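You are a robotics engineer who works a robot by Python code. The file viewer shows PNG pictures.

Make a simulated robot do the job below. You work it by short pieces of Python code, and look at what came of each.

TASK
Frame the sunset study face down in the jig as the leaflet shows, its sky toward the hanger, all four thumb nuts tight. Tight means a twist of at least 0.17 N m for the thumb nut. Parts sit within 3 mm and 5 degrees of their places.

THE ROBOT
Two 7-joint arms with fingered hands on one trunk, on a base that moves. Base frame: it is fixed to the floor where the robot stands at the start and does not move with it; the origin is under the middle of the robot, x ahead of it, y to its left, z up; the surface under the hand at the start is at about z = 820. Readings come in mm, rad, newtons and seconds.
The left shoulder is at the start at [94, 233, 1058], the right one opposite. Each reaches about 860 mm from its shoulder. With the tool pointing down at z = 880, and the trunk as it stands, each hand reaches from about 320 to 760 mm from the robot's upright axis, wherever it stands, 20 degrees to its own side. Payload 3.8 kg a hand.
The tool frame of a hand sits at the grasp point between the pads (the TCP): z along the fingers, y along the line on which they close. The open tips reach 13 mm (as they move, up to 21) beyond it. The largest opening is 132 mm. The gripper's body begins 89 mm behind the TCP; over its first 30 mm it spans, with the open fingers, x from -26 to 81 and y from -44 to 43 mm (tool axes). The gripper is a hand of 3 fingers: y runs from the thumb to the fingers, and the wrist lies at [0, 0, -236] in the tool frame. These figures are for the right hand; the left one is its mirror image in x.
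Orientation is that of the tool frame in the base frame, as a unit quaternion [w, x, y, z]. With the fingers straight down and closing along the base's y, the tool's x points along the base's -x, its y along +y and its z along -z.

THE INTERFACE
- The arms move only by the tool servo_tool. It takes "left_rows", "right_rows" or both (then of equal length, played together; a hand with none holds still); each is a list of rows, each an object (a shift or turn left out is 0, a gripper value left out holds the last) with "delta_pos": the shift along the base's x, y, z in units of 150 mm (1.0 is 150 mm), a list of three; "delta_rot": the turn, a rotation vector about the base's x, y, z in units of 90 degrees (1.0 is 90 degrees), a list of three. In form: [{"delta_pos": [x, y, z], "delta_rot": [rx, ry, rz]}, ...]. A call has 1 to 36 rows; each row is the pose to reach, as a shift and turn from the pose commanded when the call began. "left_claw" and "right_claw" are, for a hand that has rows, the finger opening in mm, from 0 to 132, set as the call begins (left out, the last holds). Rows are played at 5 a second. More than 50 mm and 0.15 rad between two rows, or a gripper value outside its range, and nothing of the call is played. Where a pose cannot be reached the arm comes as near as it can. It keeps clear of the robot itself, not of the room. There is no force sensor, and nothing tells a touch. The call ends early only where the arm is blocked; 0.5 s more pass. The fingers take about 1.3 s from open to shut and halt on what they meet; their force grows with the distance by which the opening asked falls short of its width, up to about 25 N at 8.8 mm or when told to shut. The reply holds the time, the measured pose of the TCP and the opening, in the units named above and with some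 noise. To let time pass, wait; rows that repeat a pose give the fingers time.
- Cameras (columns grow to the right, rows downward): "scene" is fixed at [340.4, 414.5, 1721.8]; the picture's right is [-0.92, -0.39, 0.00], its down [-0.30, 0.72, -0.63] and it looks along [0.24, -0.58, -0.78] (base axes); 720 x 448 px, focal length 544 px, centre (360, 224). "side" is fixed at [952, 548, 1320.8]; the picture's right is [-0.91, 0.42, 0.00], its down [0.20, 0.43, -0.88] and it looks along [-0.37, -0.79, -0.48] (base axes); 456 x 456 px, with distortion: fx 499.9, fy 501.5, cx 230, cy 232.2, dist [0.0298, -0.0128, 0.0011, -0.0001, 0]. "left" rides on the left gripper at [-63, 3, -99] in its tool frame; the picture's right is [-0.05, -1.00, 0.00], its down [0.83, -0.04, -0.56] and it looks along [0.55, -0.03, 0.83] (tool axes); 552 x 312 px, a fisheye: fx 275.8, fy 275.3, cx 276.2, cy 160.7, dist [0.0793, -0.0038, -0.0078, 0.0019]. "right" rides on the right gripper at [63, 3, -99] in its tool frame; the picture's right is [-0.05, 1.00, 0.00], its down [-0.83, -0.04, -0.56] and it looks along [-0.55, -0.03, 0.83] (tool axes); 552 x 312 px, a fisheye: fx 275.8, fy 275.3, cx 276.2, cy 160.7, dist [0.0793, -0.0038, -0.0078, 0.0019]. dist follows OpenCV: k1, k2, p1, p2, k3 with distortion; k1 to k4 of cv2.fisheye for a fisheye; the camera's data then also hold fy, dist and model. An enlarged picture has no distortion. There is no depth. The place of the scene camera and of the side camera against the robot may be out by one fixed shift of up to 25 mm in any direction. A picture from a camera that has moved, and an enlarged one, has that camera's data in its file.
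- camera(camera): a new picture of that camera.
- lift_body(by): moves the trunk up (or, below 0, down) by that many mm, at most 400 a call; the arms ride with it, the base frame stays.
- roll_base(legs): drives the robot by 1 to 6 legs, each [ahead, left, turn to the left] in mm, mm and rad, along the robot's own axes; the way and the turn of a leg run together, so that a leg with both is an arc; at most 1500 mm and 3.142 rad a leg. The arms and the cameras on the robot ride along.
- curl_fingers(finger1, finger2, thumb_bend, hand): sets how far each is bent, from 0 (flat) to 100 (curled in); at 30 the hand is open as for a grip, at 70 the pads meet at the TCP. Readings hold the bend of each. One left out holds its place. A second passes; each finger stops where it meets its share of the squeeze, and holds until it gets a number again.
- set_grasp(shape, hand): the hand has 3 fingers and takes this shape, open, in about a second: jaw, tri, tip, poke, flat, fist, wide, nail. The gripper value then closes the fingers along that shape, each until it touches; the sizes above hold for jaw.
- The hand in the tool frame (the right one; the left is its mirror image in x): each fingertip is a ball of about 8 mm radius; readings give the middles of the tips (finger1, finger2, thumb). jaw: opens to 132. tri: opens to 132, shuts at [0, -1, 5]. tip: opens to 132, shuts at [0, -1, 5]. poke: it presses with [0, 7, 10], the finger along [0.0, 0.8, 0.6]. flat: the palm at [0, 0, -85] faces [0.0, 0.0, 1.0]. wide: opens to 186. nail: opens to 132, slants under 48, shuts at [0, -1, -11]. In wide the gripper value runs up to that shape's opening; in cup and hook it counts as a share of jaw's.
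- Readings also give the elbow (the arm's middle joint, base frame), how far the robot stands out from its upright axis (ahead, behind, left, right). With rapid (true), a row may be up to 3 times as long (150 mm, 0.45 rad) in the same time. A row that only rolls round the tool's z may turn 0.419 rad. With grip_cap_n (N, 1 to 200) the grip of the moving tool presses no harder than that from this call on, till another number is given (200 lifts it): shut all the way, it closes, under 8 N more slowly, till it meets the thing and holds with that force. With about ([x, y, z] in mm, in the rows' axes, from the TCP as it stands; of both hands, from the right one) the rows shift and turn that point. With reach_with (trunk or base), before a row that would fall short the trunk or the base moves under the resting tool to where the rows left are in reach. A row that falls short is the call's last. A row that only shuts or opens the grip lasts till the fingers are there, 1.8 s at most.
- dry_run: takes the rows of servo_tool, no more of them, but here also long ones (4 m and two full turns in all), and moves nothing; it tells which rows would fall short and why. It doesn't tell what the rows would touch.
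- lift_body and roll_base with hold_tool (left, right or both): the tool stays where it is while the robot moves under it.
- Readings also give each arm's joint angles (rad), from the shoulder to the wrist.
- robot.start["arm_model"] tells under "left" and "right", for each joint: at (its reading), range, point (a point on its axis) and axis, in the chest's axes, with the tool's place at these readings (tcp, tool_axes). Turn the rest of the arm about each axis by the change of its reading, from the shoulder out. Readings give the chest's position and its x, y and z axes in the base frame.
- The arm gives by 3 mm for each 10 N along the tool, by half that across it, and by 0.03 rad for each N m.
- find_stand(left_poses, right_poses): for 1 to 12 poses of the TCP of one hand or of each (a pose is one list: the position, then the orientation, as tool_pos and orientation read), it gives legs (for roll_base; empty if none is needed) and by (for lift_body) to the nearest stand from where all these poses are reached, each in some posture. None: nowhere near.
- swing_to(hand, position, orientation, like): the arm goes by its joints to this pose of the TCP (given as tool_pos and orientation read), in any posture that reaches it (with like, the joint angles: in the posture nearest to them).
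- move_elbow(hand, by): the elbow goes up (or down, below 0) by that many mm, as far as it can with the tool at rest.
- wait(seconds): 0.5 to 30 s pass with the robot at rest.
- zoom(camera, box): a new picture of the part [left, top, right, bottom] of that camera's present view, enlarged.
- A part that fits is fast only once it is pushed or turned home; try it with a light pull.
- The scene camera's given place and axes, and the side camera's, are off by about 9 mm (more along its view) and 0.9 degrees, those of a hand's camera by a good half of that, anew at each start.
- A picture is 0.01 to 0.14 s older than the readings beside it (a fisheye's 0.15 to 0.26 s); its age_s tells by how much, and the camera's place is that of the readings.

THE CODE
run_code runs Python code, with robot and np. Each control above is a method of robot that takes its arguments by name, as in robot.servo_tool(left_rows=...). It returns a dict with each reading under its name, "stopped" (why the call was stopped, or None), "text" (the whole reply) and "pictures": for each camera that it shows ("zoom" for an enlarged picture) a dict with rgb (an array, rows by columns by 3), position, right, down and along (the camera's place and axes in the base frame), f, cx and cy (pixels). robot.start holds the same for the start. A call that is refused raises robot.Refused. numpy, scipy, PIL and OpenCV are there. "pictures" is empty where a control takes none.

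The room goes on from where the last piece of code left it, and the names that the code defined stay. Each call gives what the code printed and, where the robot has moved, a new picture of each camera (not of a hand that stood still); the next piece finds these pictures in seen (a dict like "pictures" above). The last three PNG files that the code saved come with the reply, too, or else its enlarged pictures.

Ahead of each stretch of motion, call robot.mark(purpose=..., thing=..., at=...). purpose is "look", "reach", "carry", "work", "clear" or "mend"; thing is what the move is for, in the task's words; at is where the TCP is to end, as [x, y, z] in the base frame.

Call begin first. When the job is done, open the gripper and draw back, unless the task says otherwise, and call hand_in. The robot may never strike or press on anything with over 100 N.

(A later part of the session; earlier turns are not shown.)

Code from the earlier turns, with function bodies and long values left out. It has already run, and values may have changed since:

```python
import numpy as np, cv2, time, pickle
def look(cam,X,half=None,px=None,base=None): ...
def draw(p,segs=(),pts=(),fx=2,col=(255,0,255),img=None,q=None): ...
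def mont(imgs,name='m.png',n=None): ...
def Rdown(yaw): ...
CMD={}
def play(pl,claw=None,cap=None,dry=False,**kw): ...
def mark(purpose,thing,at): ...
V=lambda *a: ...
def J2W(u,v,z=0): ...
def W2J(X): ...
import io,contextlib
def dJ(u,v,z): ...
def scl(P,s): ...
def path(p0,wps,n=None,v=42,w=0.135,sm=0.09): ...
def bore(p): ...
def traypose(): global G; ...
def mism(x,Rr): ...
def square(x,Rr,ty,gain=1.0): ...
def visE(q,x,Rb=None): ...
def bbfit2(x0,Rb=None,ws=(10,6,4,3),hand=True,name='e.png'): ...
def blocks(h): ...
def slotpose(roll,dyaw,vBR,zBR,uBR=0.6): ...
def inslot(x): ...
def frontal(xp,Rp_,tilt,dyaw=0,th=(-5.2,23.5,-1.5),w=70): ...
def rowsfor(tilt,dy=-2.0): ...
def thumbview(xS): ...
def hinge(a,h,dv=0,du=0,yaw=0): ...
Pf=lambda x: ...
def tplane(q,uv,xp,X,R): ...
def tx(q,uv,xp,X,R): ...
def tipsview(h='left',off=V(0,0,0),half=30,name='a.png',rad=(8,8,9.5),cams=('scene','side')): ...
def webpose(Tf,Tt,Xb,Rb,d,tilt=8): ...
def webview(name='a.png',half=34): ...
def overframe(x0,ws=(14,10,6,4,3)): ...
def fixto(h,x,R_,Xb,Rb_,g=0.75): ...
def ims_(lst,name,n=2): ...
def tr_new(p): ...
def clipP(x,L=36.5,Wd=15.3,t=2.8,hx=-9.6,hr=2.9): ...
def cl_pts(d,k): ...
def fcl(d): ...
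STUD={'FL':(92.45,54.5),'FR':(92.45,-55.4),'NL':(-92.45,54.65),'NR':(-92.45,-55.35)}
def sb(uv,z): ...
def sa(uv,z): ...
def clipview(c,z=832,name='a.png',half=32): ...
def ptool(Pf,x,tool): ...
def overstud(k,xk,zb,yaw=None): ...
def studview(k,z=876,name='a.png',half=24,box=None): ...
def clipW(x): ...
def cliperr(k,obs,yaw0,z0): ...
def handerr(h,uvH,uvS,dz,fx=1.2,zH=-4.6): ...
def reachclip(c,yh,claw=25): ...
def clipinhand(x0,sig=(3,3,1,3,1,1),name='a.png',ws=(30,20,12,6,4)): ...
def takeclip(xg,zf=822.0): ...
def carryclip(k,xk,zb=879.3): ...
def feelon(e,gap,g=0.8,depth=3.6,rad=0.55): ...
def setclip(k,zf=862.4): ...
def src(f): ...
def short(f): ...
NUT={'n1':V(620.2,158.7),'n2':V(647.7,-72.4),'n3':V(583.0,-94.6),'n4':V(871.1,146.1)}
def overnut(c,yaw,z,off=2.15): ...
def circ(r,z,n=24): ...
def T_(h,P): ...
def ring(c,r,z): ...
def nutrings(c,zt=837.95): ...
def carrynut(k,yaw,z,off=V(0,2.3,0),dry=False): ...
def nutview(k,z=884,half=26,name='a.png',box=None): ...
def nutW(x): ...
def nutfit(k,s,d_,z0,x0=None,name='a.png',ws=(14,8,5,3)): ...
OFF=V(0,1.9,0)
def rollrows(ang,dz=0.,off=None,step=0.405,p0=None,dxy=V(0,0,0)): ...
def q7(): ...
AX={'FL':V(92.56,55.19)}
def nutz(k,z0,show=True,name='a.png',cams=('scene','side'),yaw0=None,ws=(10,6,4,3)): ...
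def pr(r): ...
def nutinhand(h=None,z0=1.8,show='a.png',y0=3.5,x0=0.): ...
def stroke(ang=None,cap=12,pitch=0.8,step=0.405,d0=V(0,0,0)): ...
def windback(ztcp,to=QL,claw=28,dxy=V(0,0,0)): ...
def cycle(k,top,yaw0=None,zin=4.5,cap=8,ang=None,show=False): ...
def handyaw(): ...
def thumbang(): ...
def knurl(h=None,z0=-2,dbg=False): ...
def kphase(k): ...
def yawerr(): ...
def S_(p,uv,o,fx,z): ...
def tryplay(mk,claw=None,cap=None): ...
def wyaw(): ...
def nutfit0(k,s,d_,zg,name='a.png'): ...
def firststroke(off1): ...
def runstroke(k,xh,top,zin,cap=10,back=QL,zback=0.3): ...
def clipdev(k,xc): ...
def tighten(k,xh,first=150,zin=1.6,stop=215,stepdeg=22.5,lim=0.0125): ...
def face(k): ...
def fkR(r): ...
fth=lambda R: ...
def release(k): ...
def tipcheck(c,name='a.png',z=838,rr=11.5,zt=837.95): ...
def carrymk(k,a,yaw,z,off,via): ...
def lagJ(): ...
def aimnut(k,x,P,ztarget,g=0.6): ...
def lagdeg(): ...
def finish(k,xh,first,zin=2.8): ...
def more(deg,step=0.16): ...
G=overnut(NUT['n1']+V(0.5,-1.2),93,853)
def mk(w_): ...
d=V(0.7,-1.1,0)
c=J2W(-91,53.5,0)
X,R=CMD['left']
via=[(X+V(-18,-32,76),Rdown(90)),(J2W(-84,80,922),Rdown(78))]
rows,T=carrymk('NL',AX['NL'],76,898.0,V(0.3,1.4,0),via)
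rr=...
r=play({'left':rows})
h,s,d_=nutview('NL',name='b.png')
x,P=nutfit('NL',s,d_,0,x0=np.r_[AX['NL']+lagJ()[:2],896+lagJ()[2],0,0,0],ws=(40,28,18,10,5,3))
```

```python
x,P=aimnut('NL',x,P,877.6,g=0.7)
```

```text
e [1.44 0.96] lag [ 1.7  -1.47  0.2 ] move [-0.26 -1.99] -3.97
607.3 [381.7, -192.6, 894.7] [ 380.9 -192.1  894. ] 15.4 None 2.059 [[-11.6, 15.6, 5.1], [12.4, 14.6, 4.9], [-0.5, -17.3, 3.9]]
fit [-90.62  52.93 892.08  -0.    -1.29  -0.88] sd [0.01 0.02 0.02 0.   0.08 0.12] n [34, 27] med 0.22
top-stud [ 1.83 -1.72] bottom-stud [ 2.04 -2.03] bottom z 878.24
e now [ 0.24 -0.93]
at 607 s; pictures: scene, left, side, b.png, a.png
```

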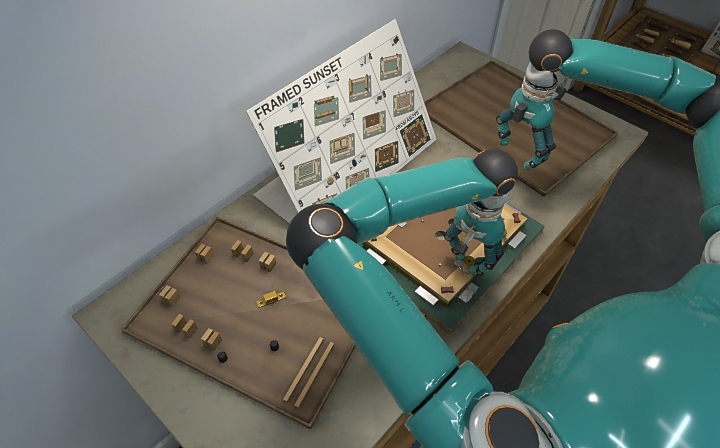

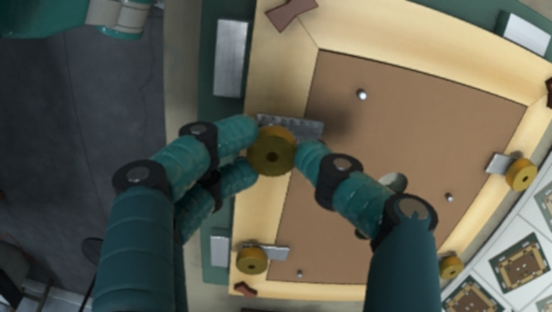

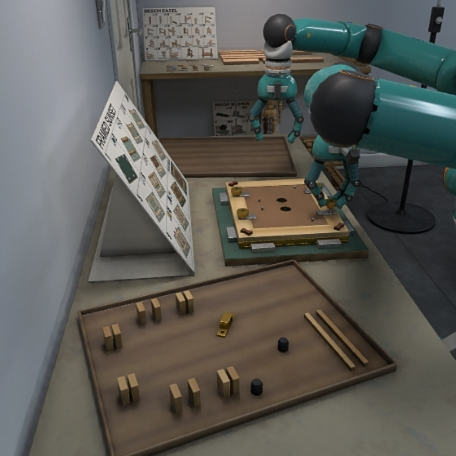

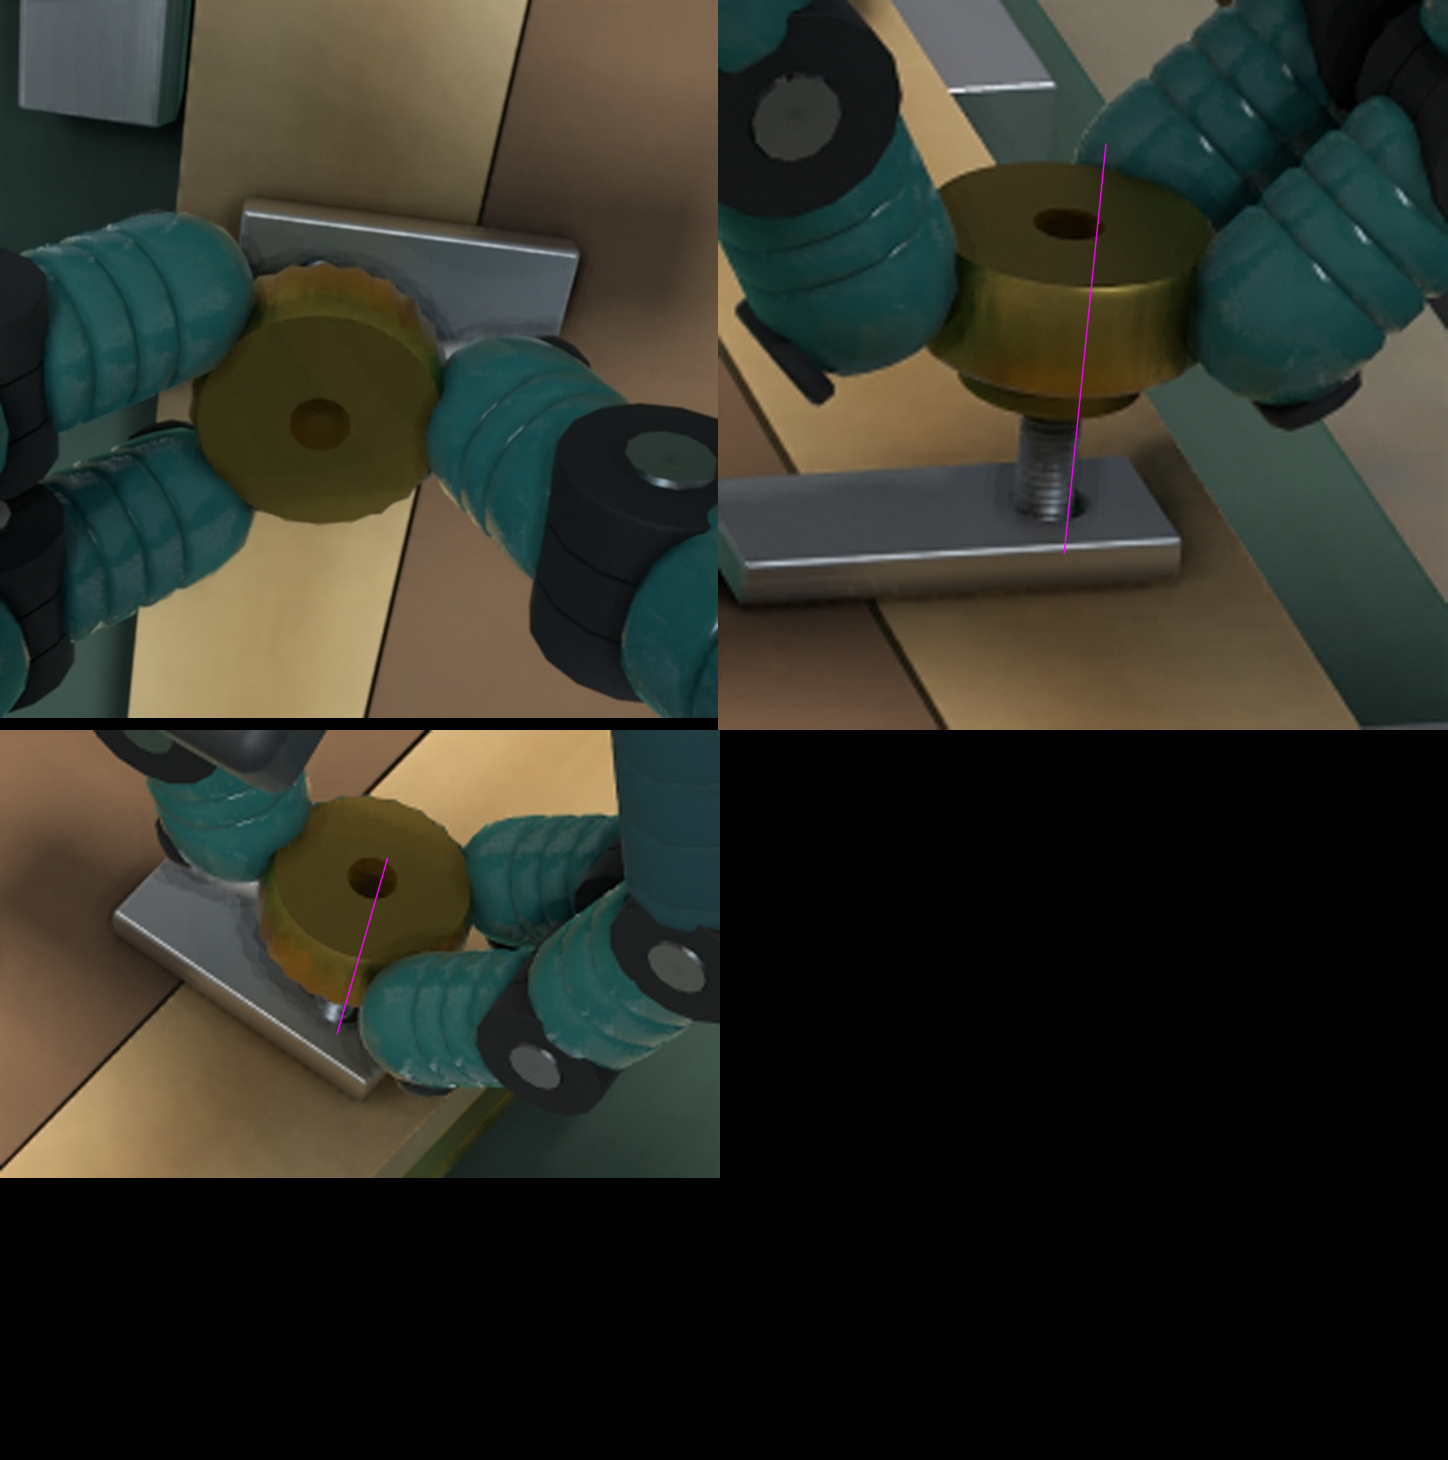

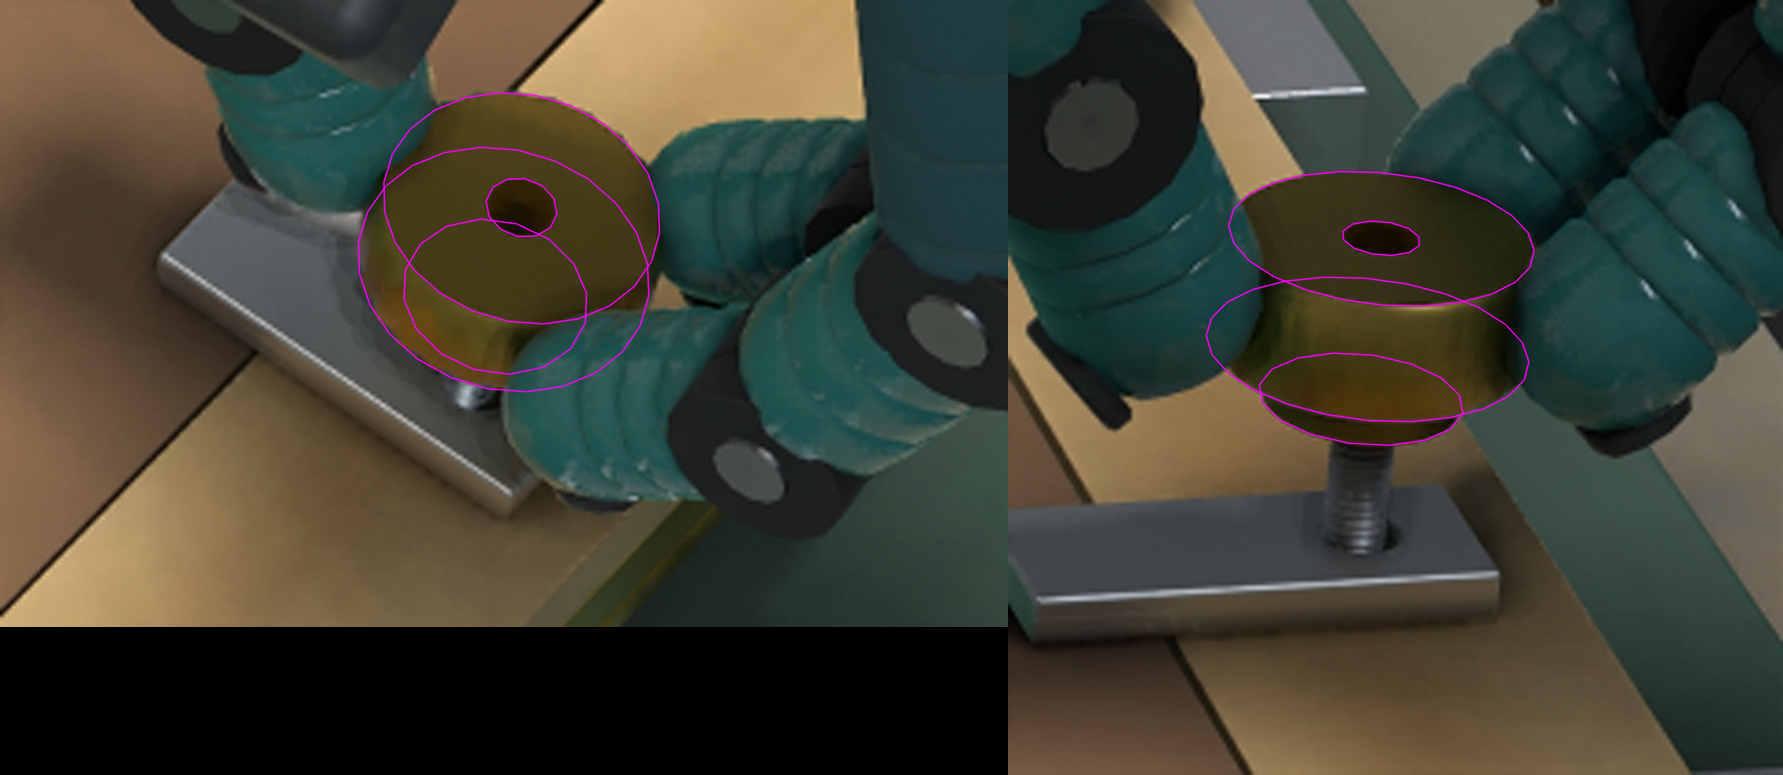

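```python
X,R=CMD['left']
d=dJ(0.3,0.8,0)
r=play({'left':[(X+d+V(0,0,-dz),R) for dz in (1.0,3.0,5.5,7.8,9.0)]}); pr(r)
h,s,d_=nutview('NL',876,name='b.png')
x,P=nutfit('NL',s,d_,0,x0=np.r_[AX['NL'],883.8,0,0,0],ws=(20,14,8,5,3))
xh=nutinhand(h,0.8,None,x0=0)
```

```text
608.7 [381.6, -190.8, 886.6] [ 381.4 -191.5  885. ] 15.4 None 2.065 [[-11.6, 15.6, 5.1], [12.4, 14.6, 4.9], [-0.5, -17.3, 3.9]]
fit [-90.77  53.81 883.7   -0.    -0.02   0.02] sd [0.01 0.02 0.02 0.   0.08 0.12] n [35, 28] med 0.25
top-stud [ 1.68 -0.84] bottom-stud [ 1.67 -0.85] bottom z 869.85
in hand [0.26 2.49 0.97]
at 609 s; pictures: scene, left, side, b.png, a.png
```

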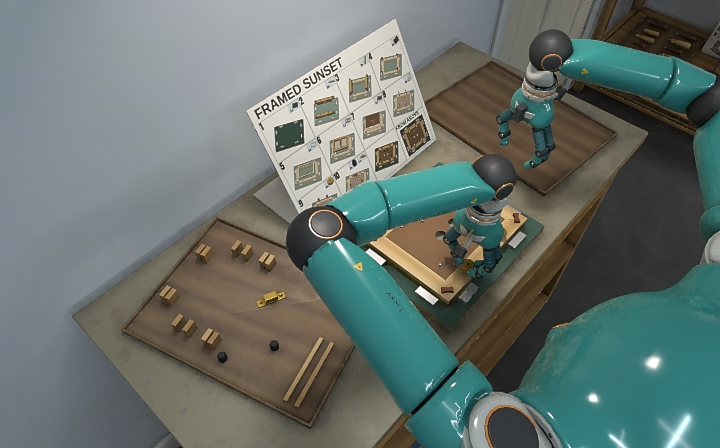

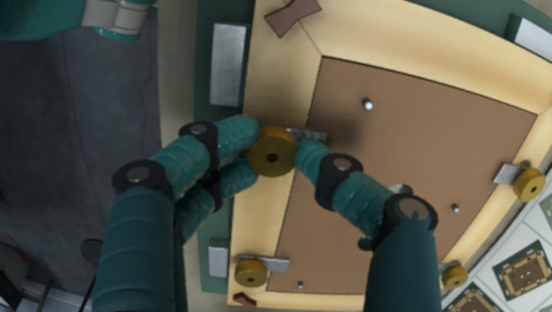

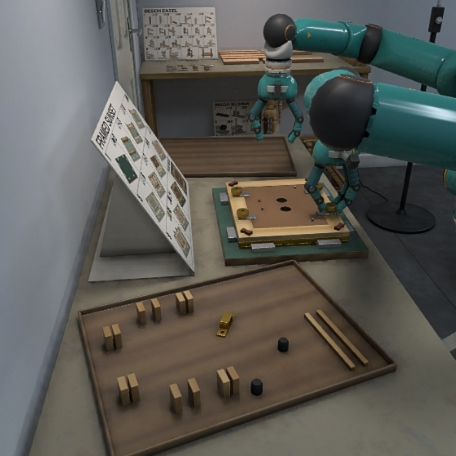

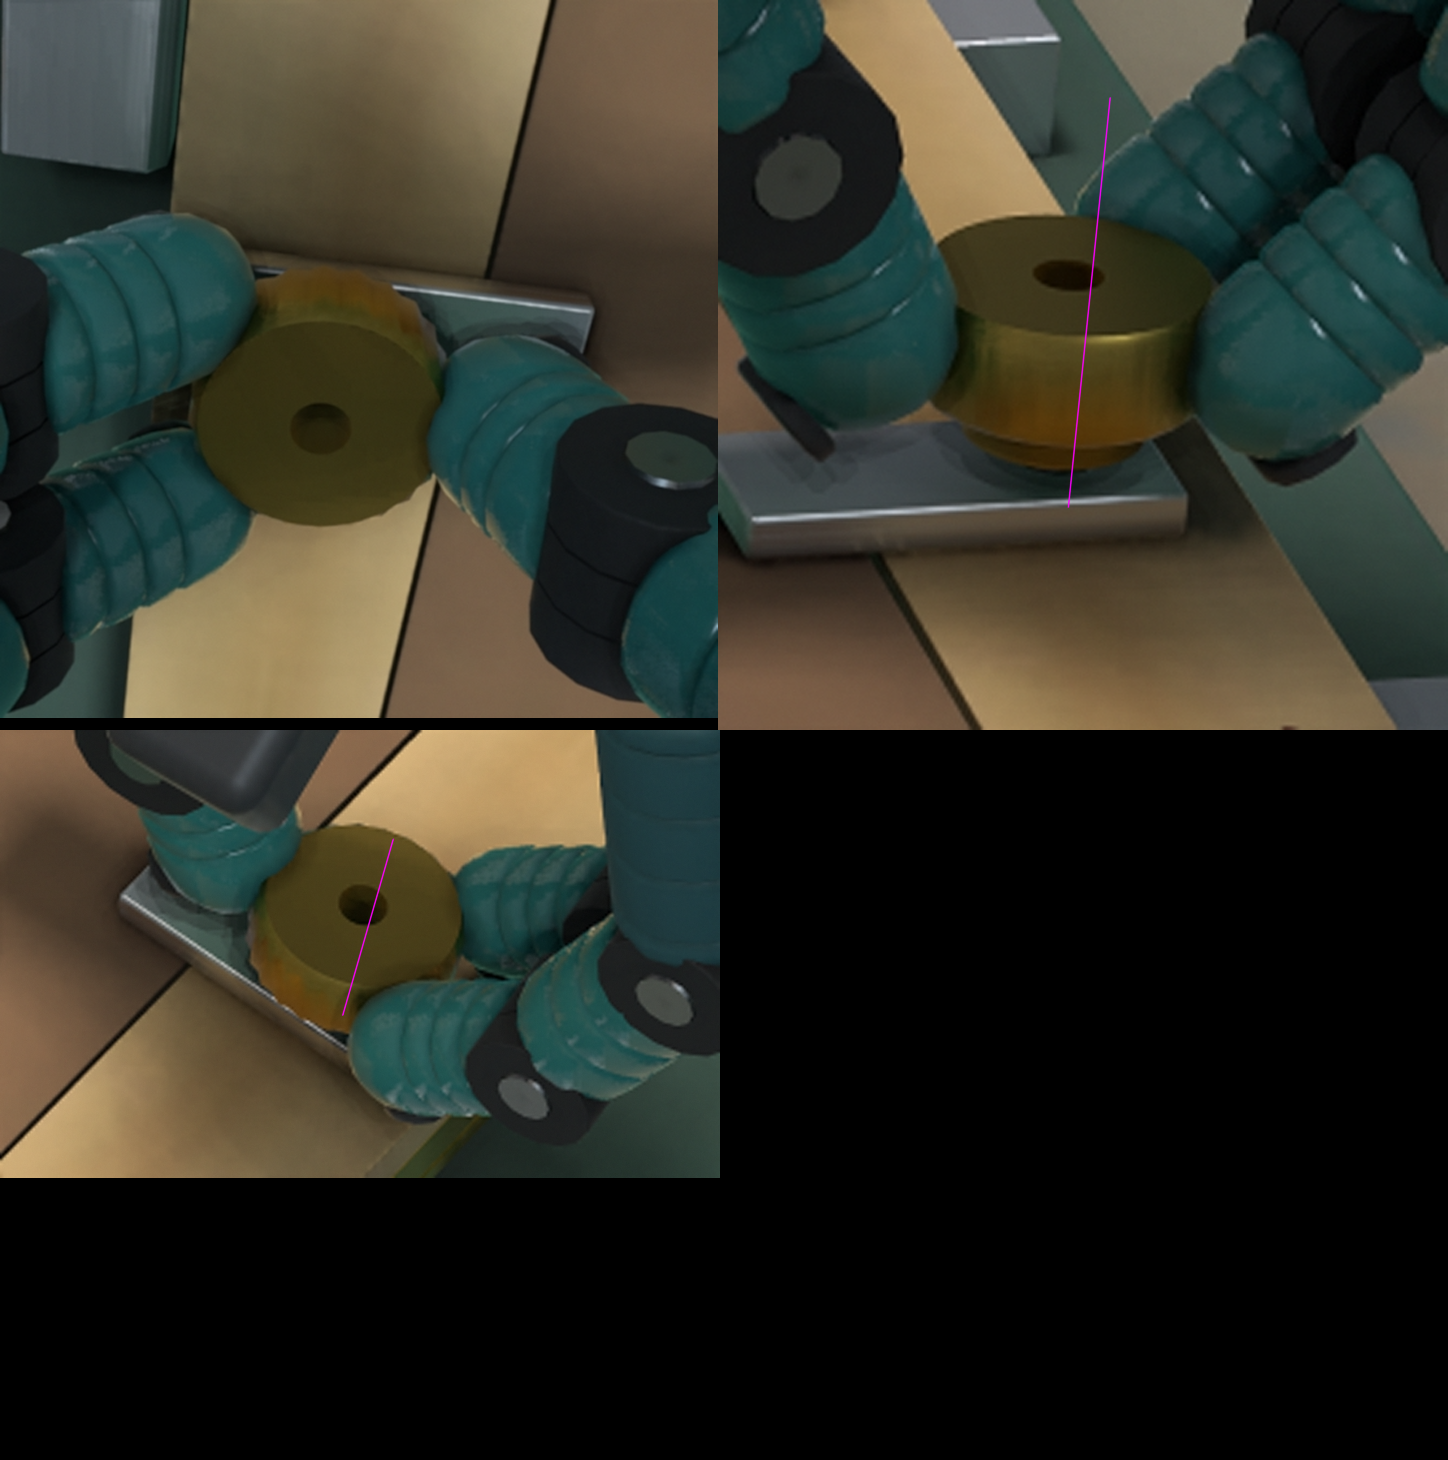

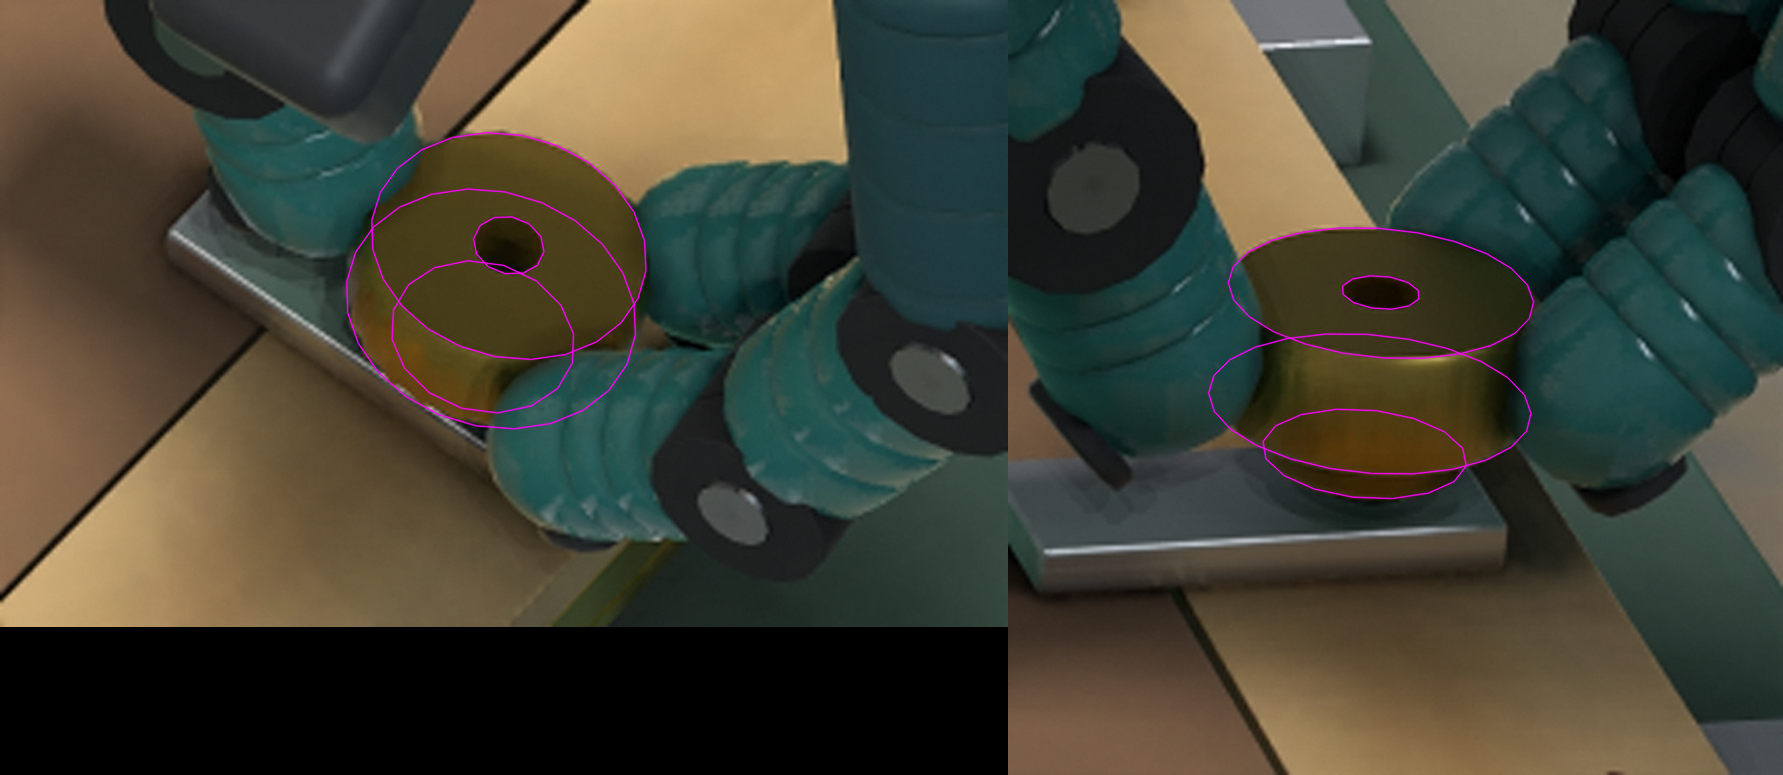

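```python
AX['NL']=V(-90.77,53.8)
off1=V(-0.2,1.0,0)
r=firststroke(off1); pr(r)
X,R=CMD['left']
r=windback(883.1+3.6,dxy=R@(off1-OFF)); pr(r)
xh=nutinhand(None,2.5,None)
xn,xc=nutz('NL',883.1,name='b.png')
for zin in (2.0,2.6,3.0):
    if abs(clipdev('NL',xc))>3: break
    xh,xn,xc=runstroke('NL',xh,xn[2],zin)
print(thumbang())
```

```text
step 0.405
611.8 [380.6, -190.9, 886.9] [ 381.1 -190.2  885.2] 15.4 None -2.847 [[-11.8, 14.5, 6.2], [12.4, 14.6, 4.9], [-0.5, -17.3, 3.9]]
616.6 [382.5, -191.4, 886.4] [ 382.1 -190.1  886.7] 28.6 None 2.843 [[-12.0, 21.7, 5.3], [12.0, 22.0, 4.4], [-0.1, -23.9, 4.2]]
in hand [0.99 4.35 1.9 ]
NL nut [-90.9   53.03 883.14] gap 2.94 [34, 16] clip [-82.13  52.81 866.85   0.2 ] [4, 4]
621.1 [381.7, -190.8, 886.2] [ 381.2 -189.8  886.1] 15.8 None -2.831 [[-12.0, 16.9, 4.4], [12.1, 16.1, 4.5], [0.0, -16.5, 4.6]]
in hand [0.41 4.25 1.73]
in hand [0.82 4.48 2.32]
NL nut [-91.57  52.32 882.42] gap 2.22 [35, 22] clip [-80.13  52.2  867.04   0.29] [3, 2]
630.1 [380.7, -190.7, 885.4] [ 380.8 -190.2  885.8] 18.5 None -2.831 [[-11.6, 16.6, 4.9], [12.0, 15.3, 5.0], [0.3, -17.3, 4.5]]
in hand [1.12 3.03 2.39]
in hand [0.29 3.51 3.2 ]
NL nut [-91.14  52.6  881.69] gap 1.49 [36, 19] clip [-82.31  52.12 866.84   1.02] [3, 4]
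638.9 [379.7, -191.3, 885.6] [ 380.9 -190.   885.3] 17.0 None -2.838 [[-11.8, 15.5, 5.5], [12.0, 15.3, 5.3], [0.3, -17.2, 4.4]]
in hand [0.29 3.26 3.5 ]
in hand [1.18 3.9  2.9 ]
NL nut [-91.6   52.55 880.96] gap 0.76 [36, 19] clip [-82.67  51.91 866.61   1.29] [4, 4]
50.00145492620538
at 643 s; pictures: scene, left, side, b.png
```

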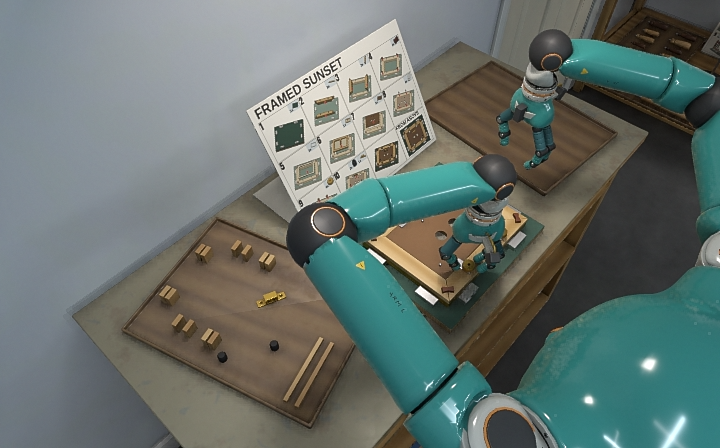

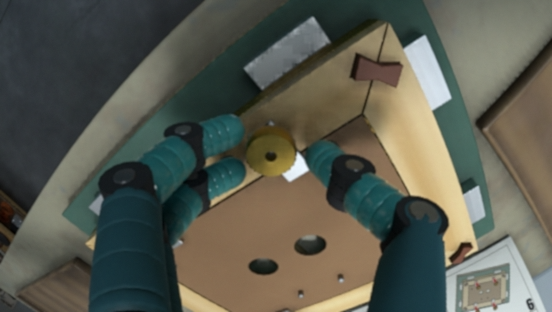

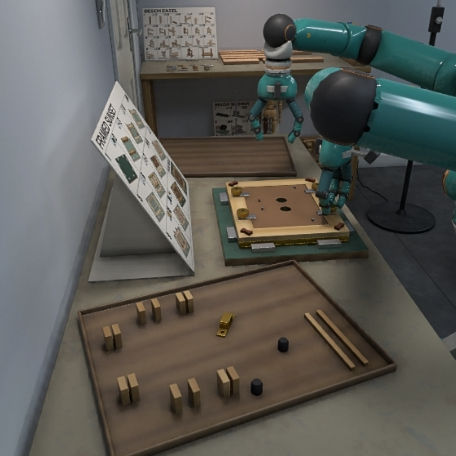

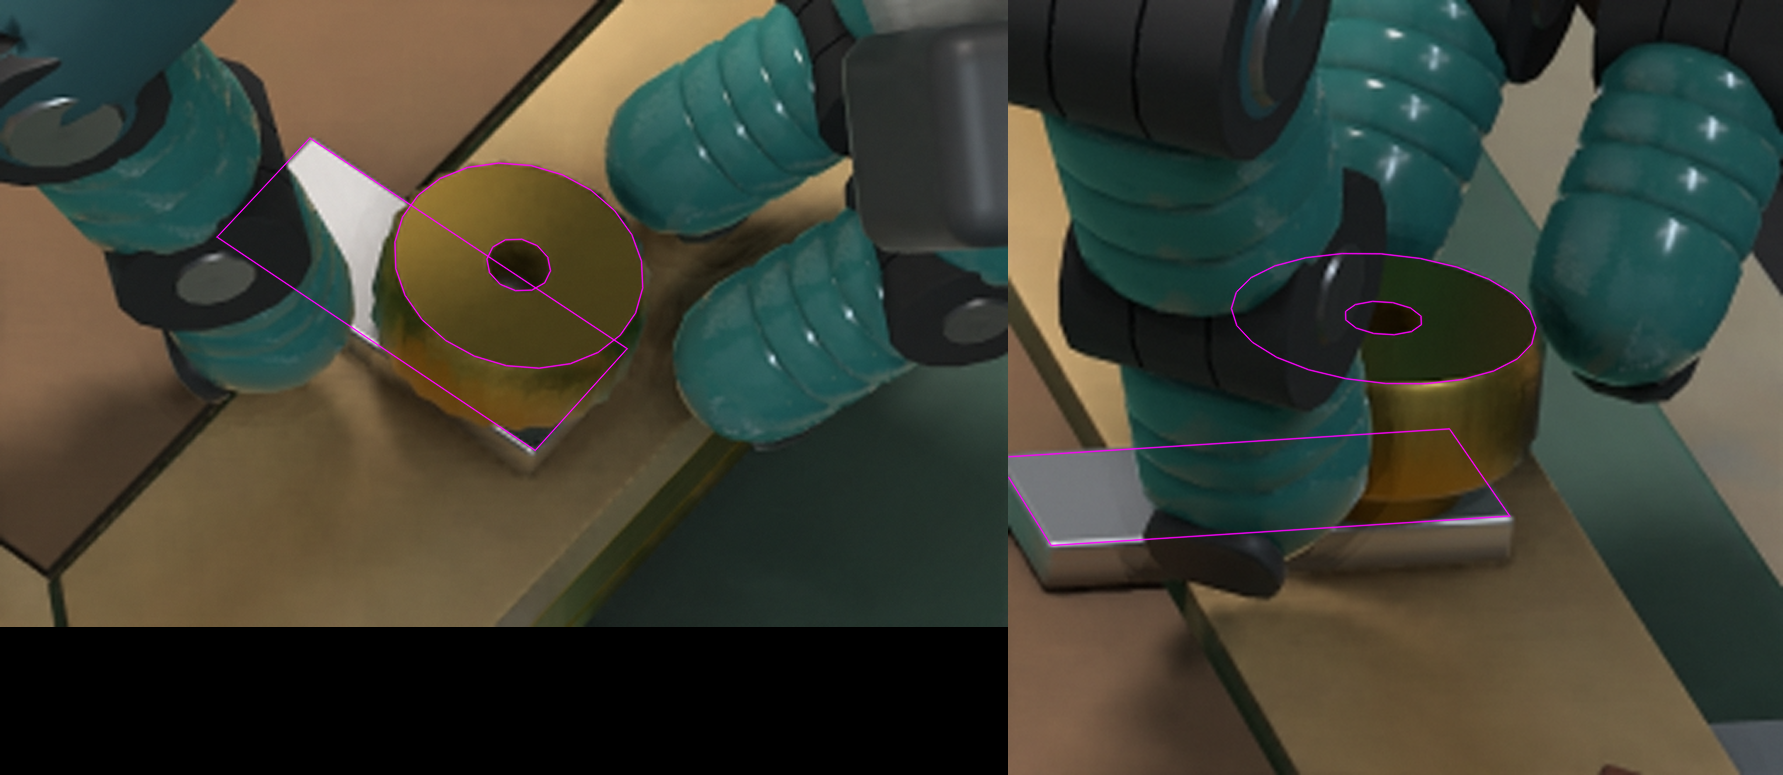

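```python
import inspect
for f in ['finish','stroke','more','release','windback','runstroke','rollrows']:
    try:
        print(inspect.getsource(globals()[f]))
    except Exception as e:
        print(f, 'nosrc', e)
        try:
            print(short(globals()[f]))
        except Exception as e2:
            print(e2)
print(CMD['left'], xh, AX['NL'], thumbang(), q7())
```

```text
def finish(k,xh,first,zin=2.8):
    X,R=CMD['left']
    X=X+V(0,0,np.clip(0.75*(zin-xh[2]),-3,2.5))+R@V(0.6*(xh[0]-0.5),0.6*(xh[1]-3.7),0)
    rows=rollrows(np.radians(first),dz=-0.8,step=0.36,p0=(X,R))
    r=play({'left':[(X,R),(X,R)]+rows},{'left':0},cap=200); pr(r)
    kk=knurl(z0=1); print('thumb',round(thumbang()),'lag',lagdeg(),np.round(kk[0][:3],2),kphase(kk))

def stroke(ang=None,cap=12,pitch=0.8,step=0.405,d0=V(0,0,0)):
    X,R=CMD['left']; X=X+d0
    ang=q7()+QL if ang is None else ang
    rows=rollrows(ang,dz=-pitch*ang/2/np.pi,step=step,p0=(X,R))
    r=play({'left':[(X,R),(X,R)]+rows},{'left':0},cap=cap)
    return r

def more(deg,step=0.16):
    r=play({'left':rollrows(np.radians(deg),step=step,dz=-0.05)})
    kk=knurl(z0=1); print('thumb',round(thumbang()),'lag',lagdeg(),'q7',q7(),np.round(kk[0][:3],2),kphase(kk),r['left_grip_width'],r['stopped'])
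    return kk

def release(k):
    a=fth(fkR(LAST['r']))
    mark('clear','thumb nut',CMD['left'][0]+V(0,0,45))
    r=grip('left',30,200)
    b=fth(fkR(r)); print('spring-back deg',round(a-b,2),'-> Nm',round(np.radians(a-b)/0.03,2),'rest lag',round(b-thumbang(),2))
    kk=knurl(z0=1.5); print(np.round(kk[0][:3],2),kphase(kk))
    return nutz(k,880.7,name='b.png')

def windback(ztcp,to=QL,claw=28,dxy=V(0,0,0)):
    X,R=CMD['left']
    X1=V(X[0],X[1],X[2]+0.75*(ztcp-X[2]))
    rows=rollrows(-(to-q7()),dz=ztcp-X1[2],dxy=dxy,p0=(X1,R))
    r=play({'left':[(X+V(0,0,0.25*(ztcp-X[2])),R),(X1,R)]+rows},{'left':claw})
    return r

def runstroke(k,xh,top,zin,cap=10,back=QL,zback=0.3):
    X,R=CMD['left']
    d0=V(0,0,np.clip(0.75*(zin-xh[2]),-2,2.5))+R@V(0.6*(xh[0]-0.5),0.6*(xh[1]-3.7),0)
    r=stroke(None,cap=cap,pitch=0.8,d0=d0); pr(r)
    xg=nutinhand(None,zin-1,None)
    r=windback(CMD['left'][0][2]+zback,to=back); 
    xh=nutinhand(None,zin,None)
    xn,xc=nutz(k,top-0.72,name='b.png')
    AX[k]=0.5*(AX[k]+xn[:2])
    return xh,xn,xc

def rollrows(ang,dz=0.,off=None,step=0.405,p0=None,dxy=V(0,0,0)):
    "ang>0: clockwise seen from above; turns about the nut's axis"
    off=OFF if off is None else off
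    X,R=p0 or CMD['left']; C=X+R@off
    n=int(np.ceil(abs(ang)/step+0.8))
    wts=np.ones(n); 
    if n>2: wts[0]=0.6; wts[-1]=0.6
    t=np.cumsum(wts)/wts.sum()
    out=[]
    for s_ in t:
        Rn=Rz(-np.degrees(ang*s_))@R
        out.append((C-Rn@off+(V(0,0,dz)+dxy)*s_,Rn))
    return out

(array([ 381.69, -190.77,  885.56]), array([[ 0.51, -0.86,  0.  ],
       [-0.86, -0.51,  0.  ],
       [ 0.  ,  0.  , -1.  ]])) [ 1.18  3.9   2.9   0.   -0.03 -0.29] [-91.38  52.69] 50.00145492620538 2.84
at 643 s; pictures: none, as the robot has not moved
```

```python
mark('work','thumb nut',CMD['left'][0])
finish('NL',xh,200)
xn,xc=nutz('NL',880.6,name='b.png'); print(xn,xc)
```

```text
647.4 [377.2, -191.7, 885.5] [ 378.3 -192.5  884.7] 16.5 None -0.621 [[-12.0, 16.2, 4.6], [11.9, 15.2, 5.4], [-0.6, -15.8, 3.1]]
thumb 210 lag 0.3 [0.54 4.07 2.31] (np.float64(1.0), np.float64(1.74))
NL nut [-90.47  52.48 881.06] gap 0.86 [29, 15] clip [-81.08  52.12 866.43   1.87] [1, 2]
[-90.47  52.48 881.06   0.     0.01   0.  ] [-81.08  52.12 866.43   1.87  -0.    -0.  ]
at 647 s; pictures: scene, left, side, b.png
```

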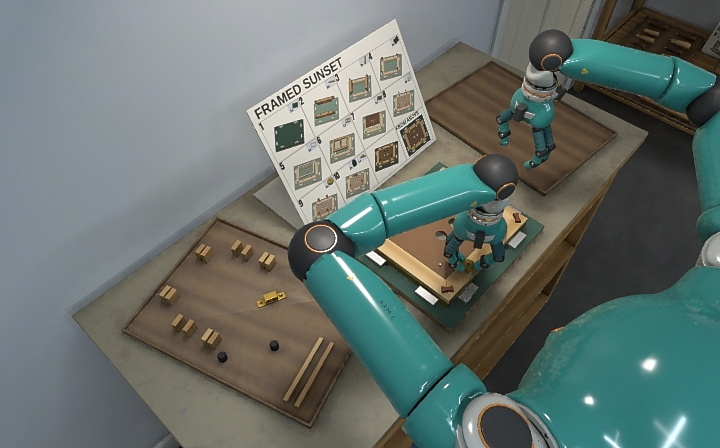

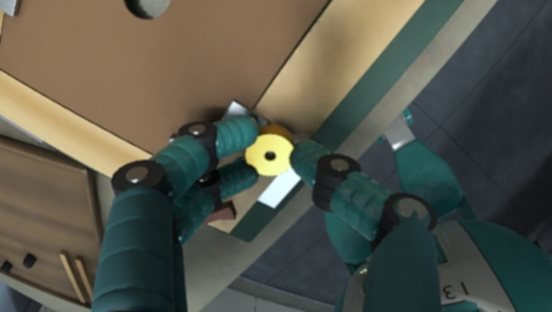

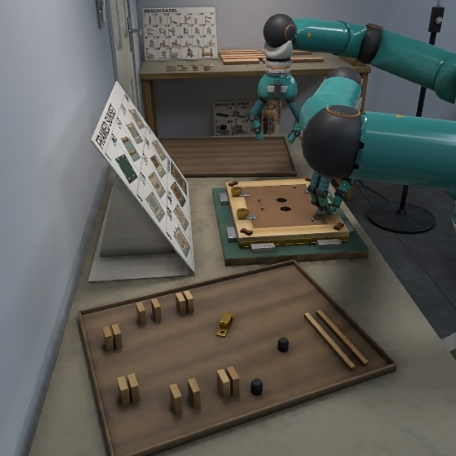

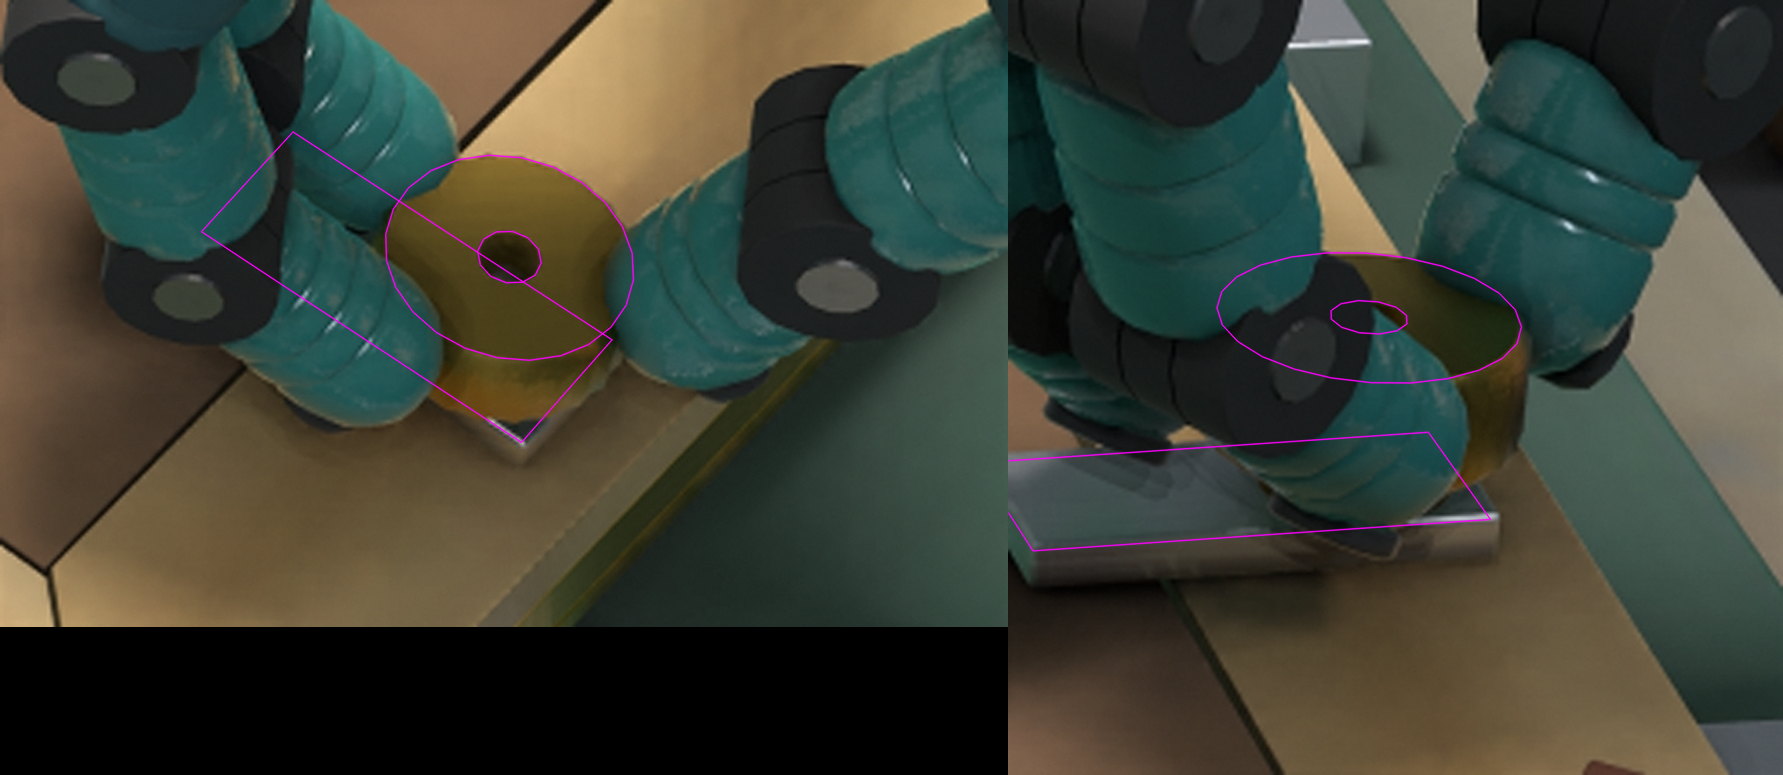

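```python
kk=more(20,0.14)
xn,xc=nutz('NL',880.6,name='b.png'); print(xn,xc)
```

```text
thumb 190 lag 0.49 q7 -0.958 [0.79 3.97 2.36] (np.float64(14.5), np.float64(1.33)) 16.8 None
NL nut [-90.84  52.33 880.68] gap 0.48 [32, 21] clip [-82.13  51.61 866.61  -1.42] [2, 3]
[-90.84  52.33 880.68   0.     0.02  -0.  ] [-82.13  51.61 866.61  -1.42  -0.    -0.  ]
at 648 s; pictures: scene, left, side, b.png
```

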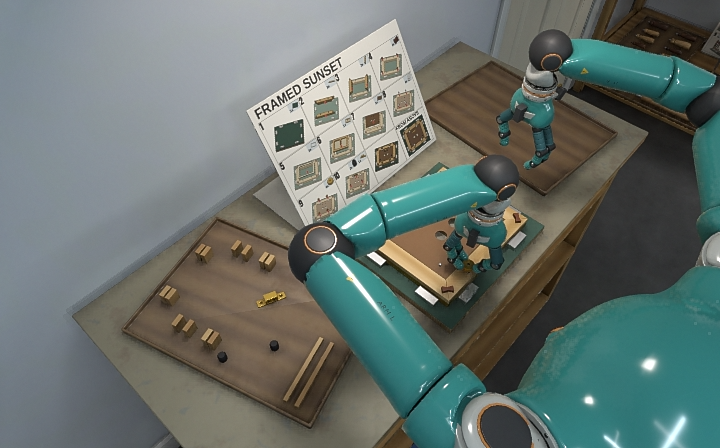

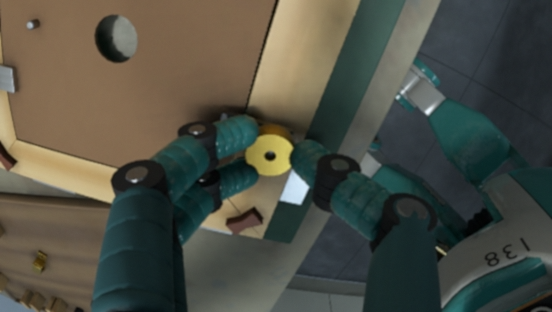

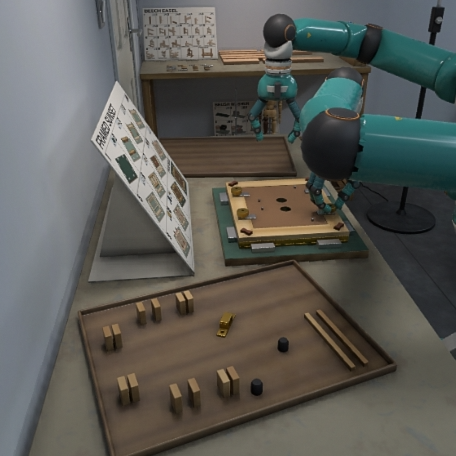

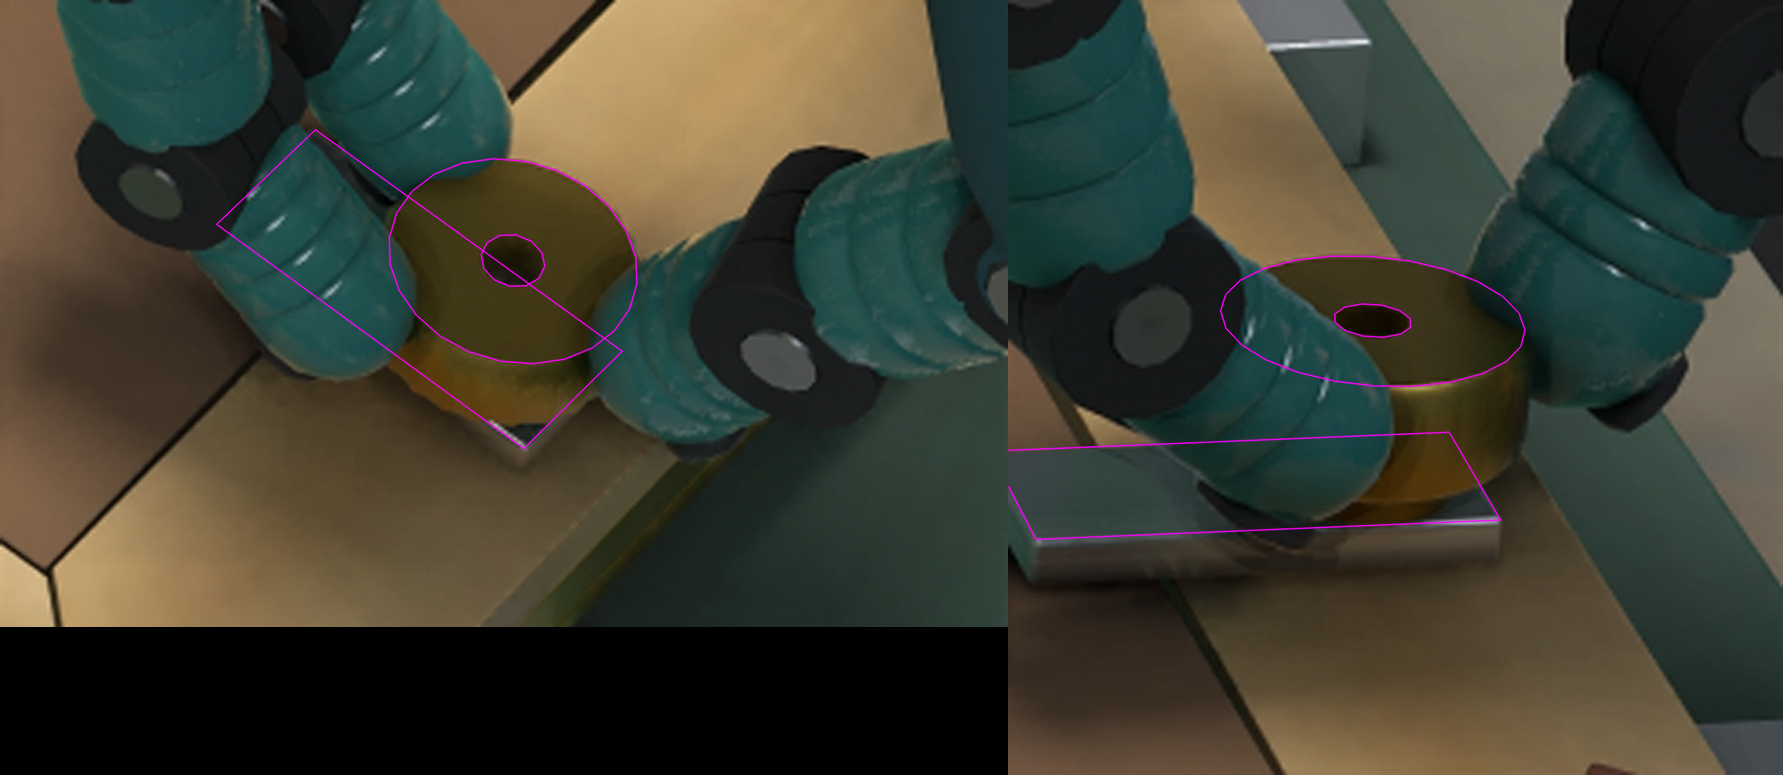

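```python
kk=more(14,0.12)
xn,xc=nutz('NL',880.6,name='b.png'); print(xn,xc)
```

```text
thumb 176 lag 0.55 q7 -1.199 [0.94 4.3  2.8 ] (np.float64(11.75), np.float64(1.36)) 16.8 None
NL nut [-90.84  52.34 880.68] gap 0.48 [31, 22] clip [-82.31  51.84 866.59  -2.55] [2, 4]
[-90.84  52.34 880.68  -0.    -0.    -0.01] [-82.31  51.84 866.59  -2.55   0.    -0.01]
at 649 s; pictures: scene, left, side, b.png
```

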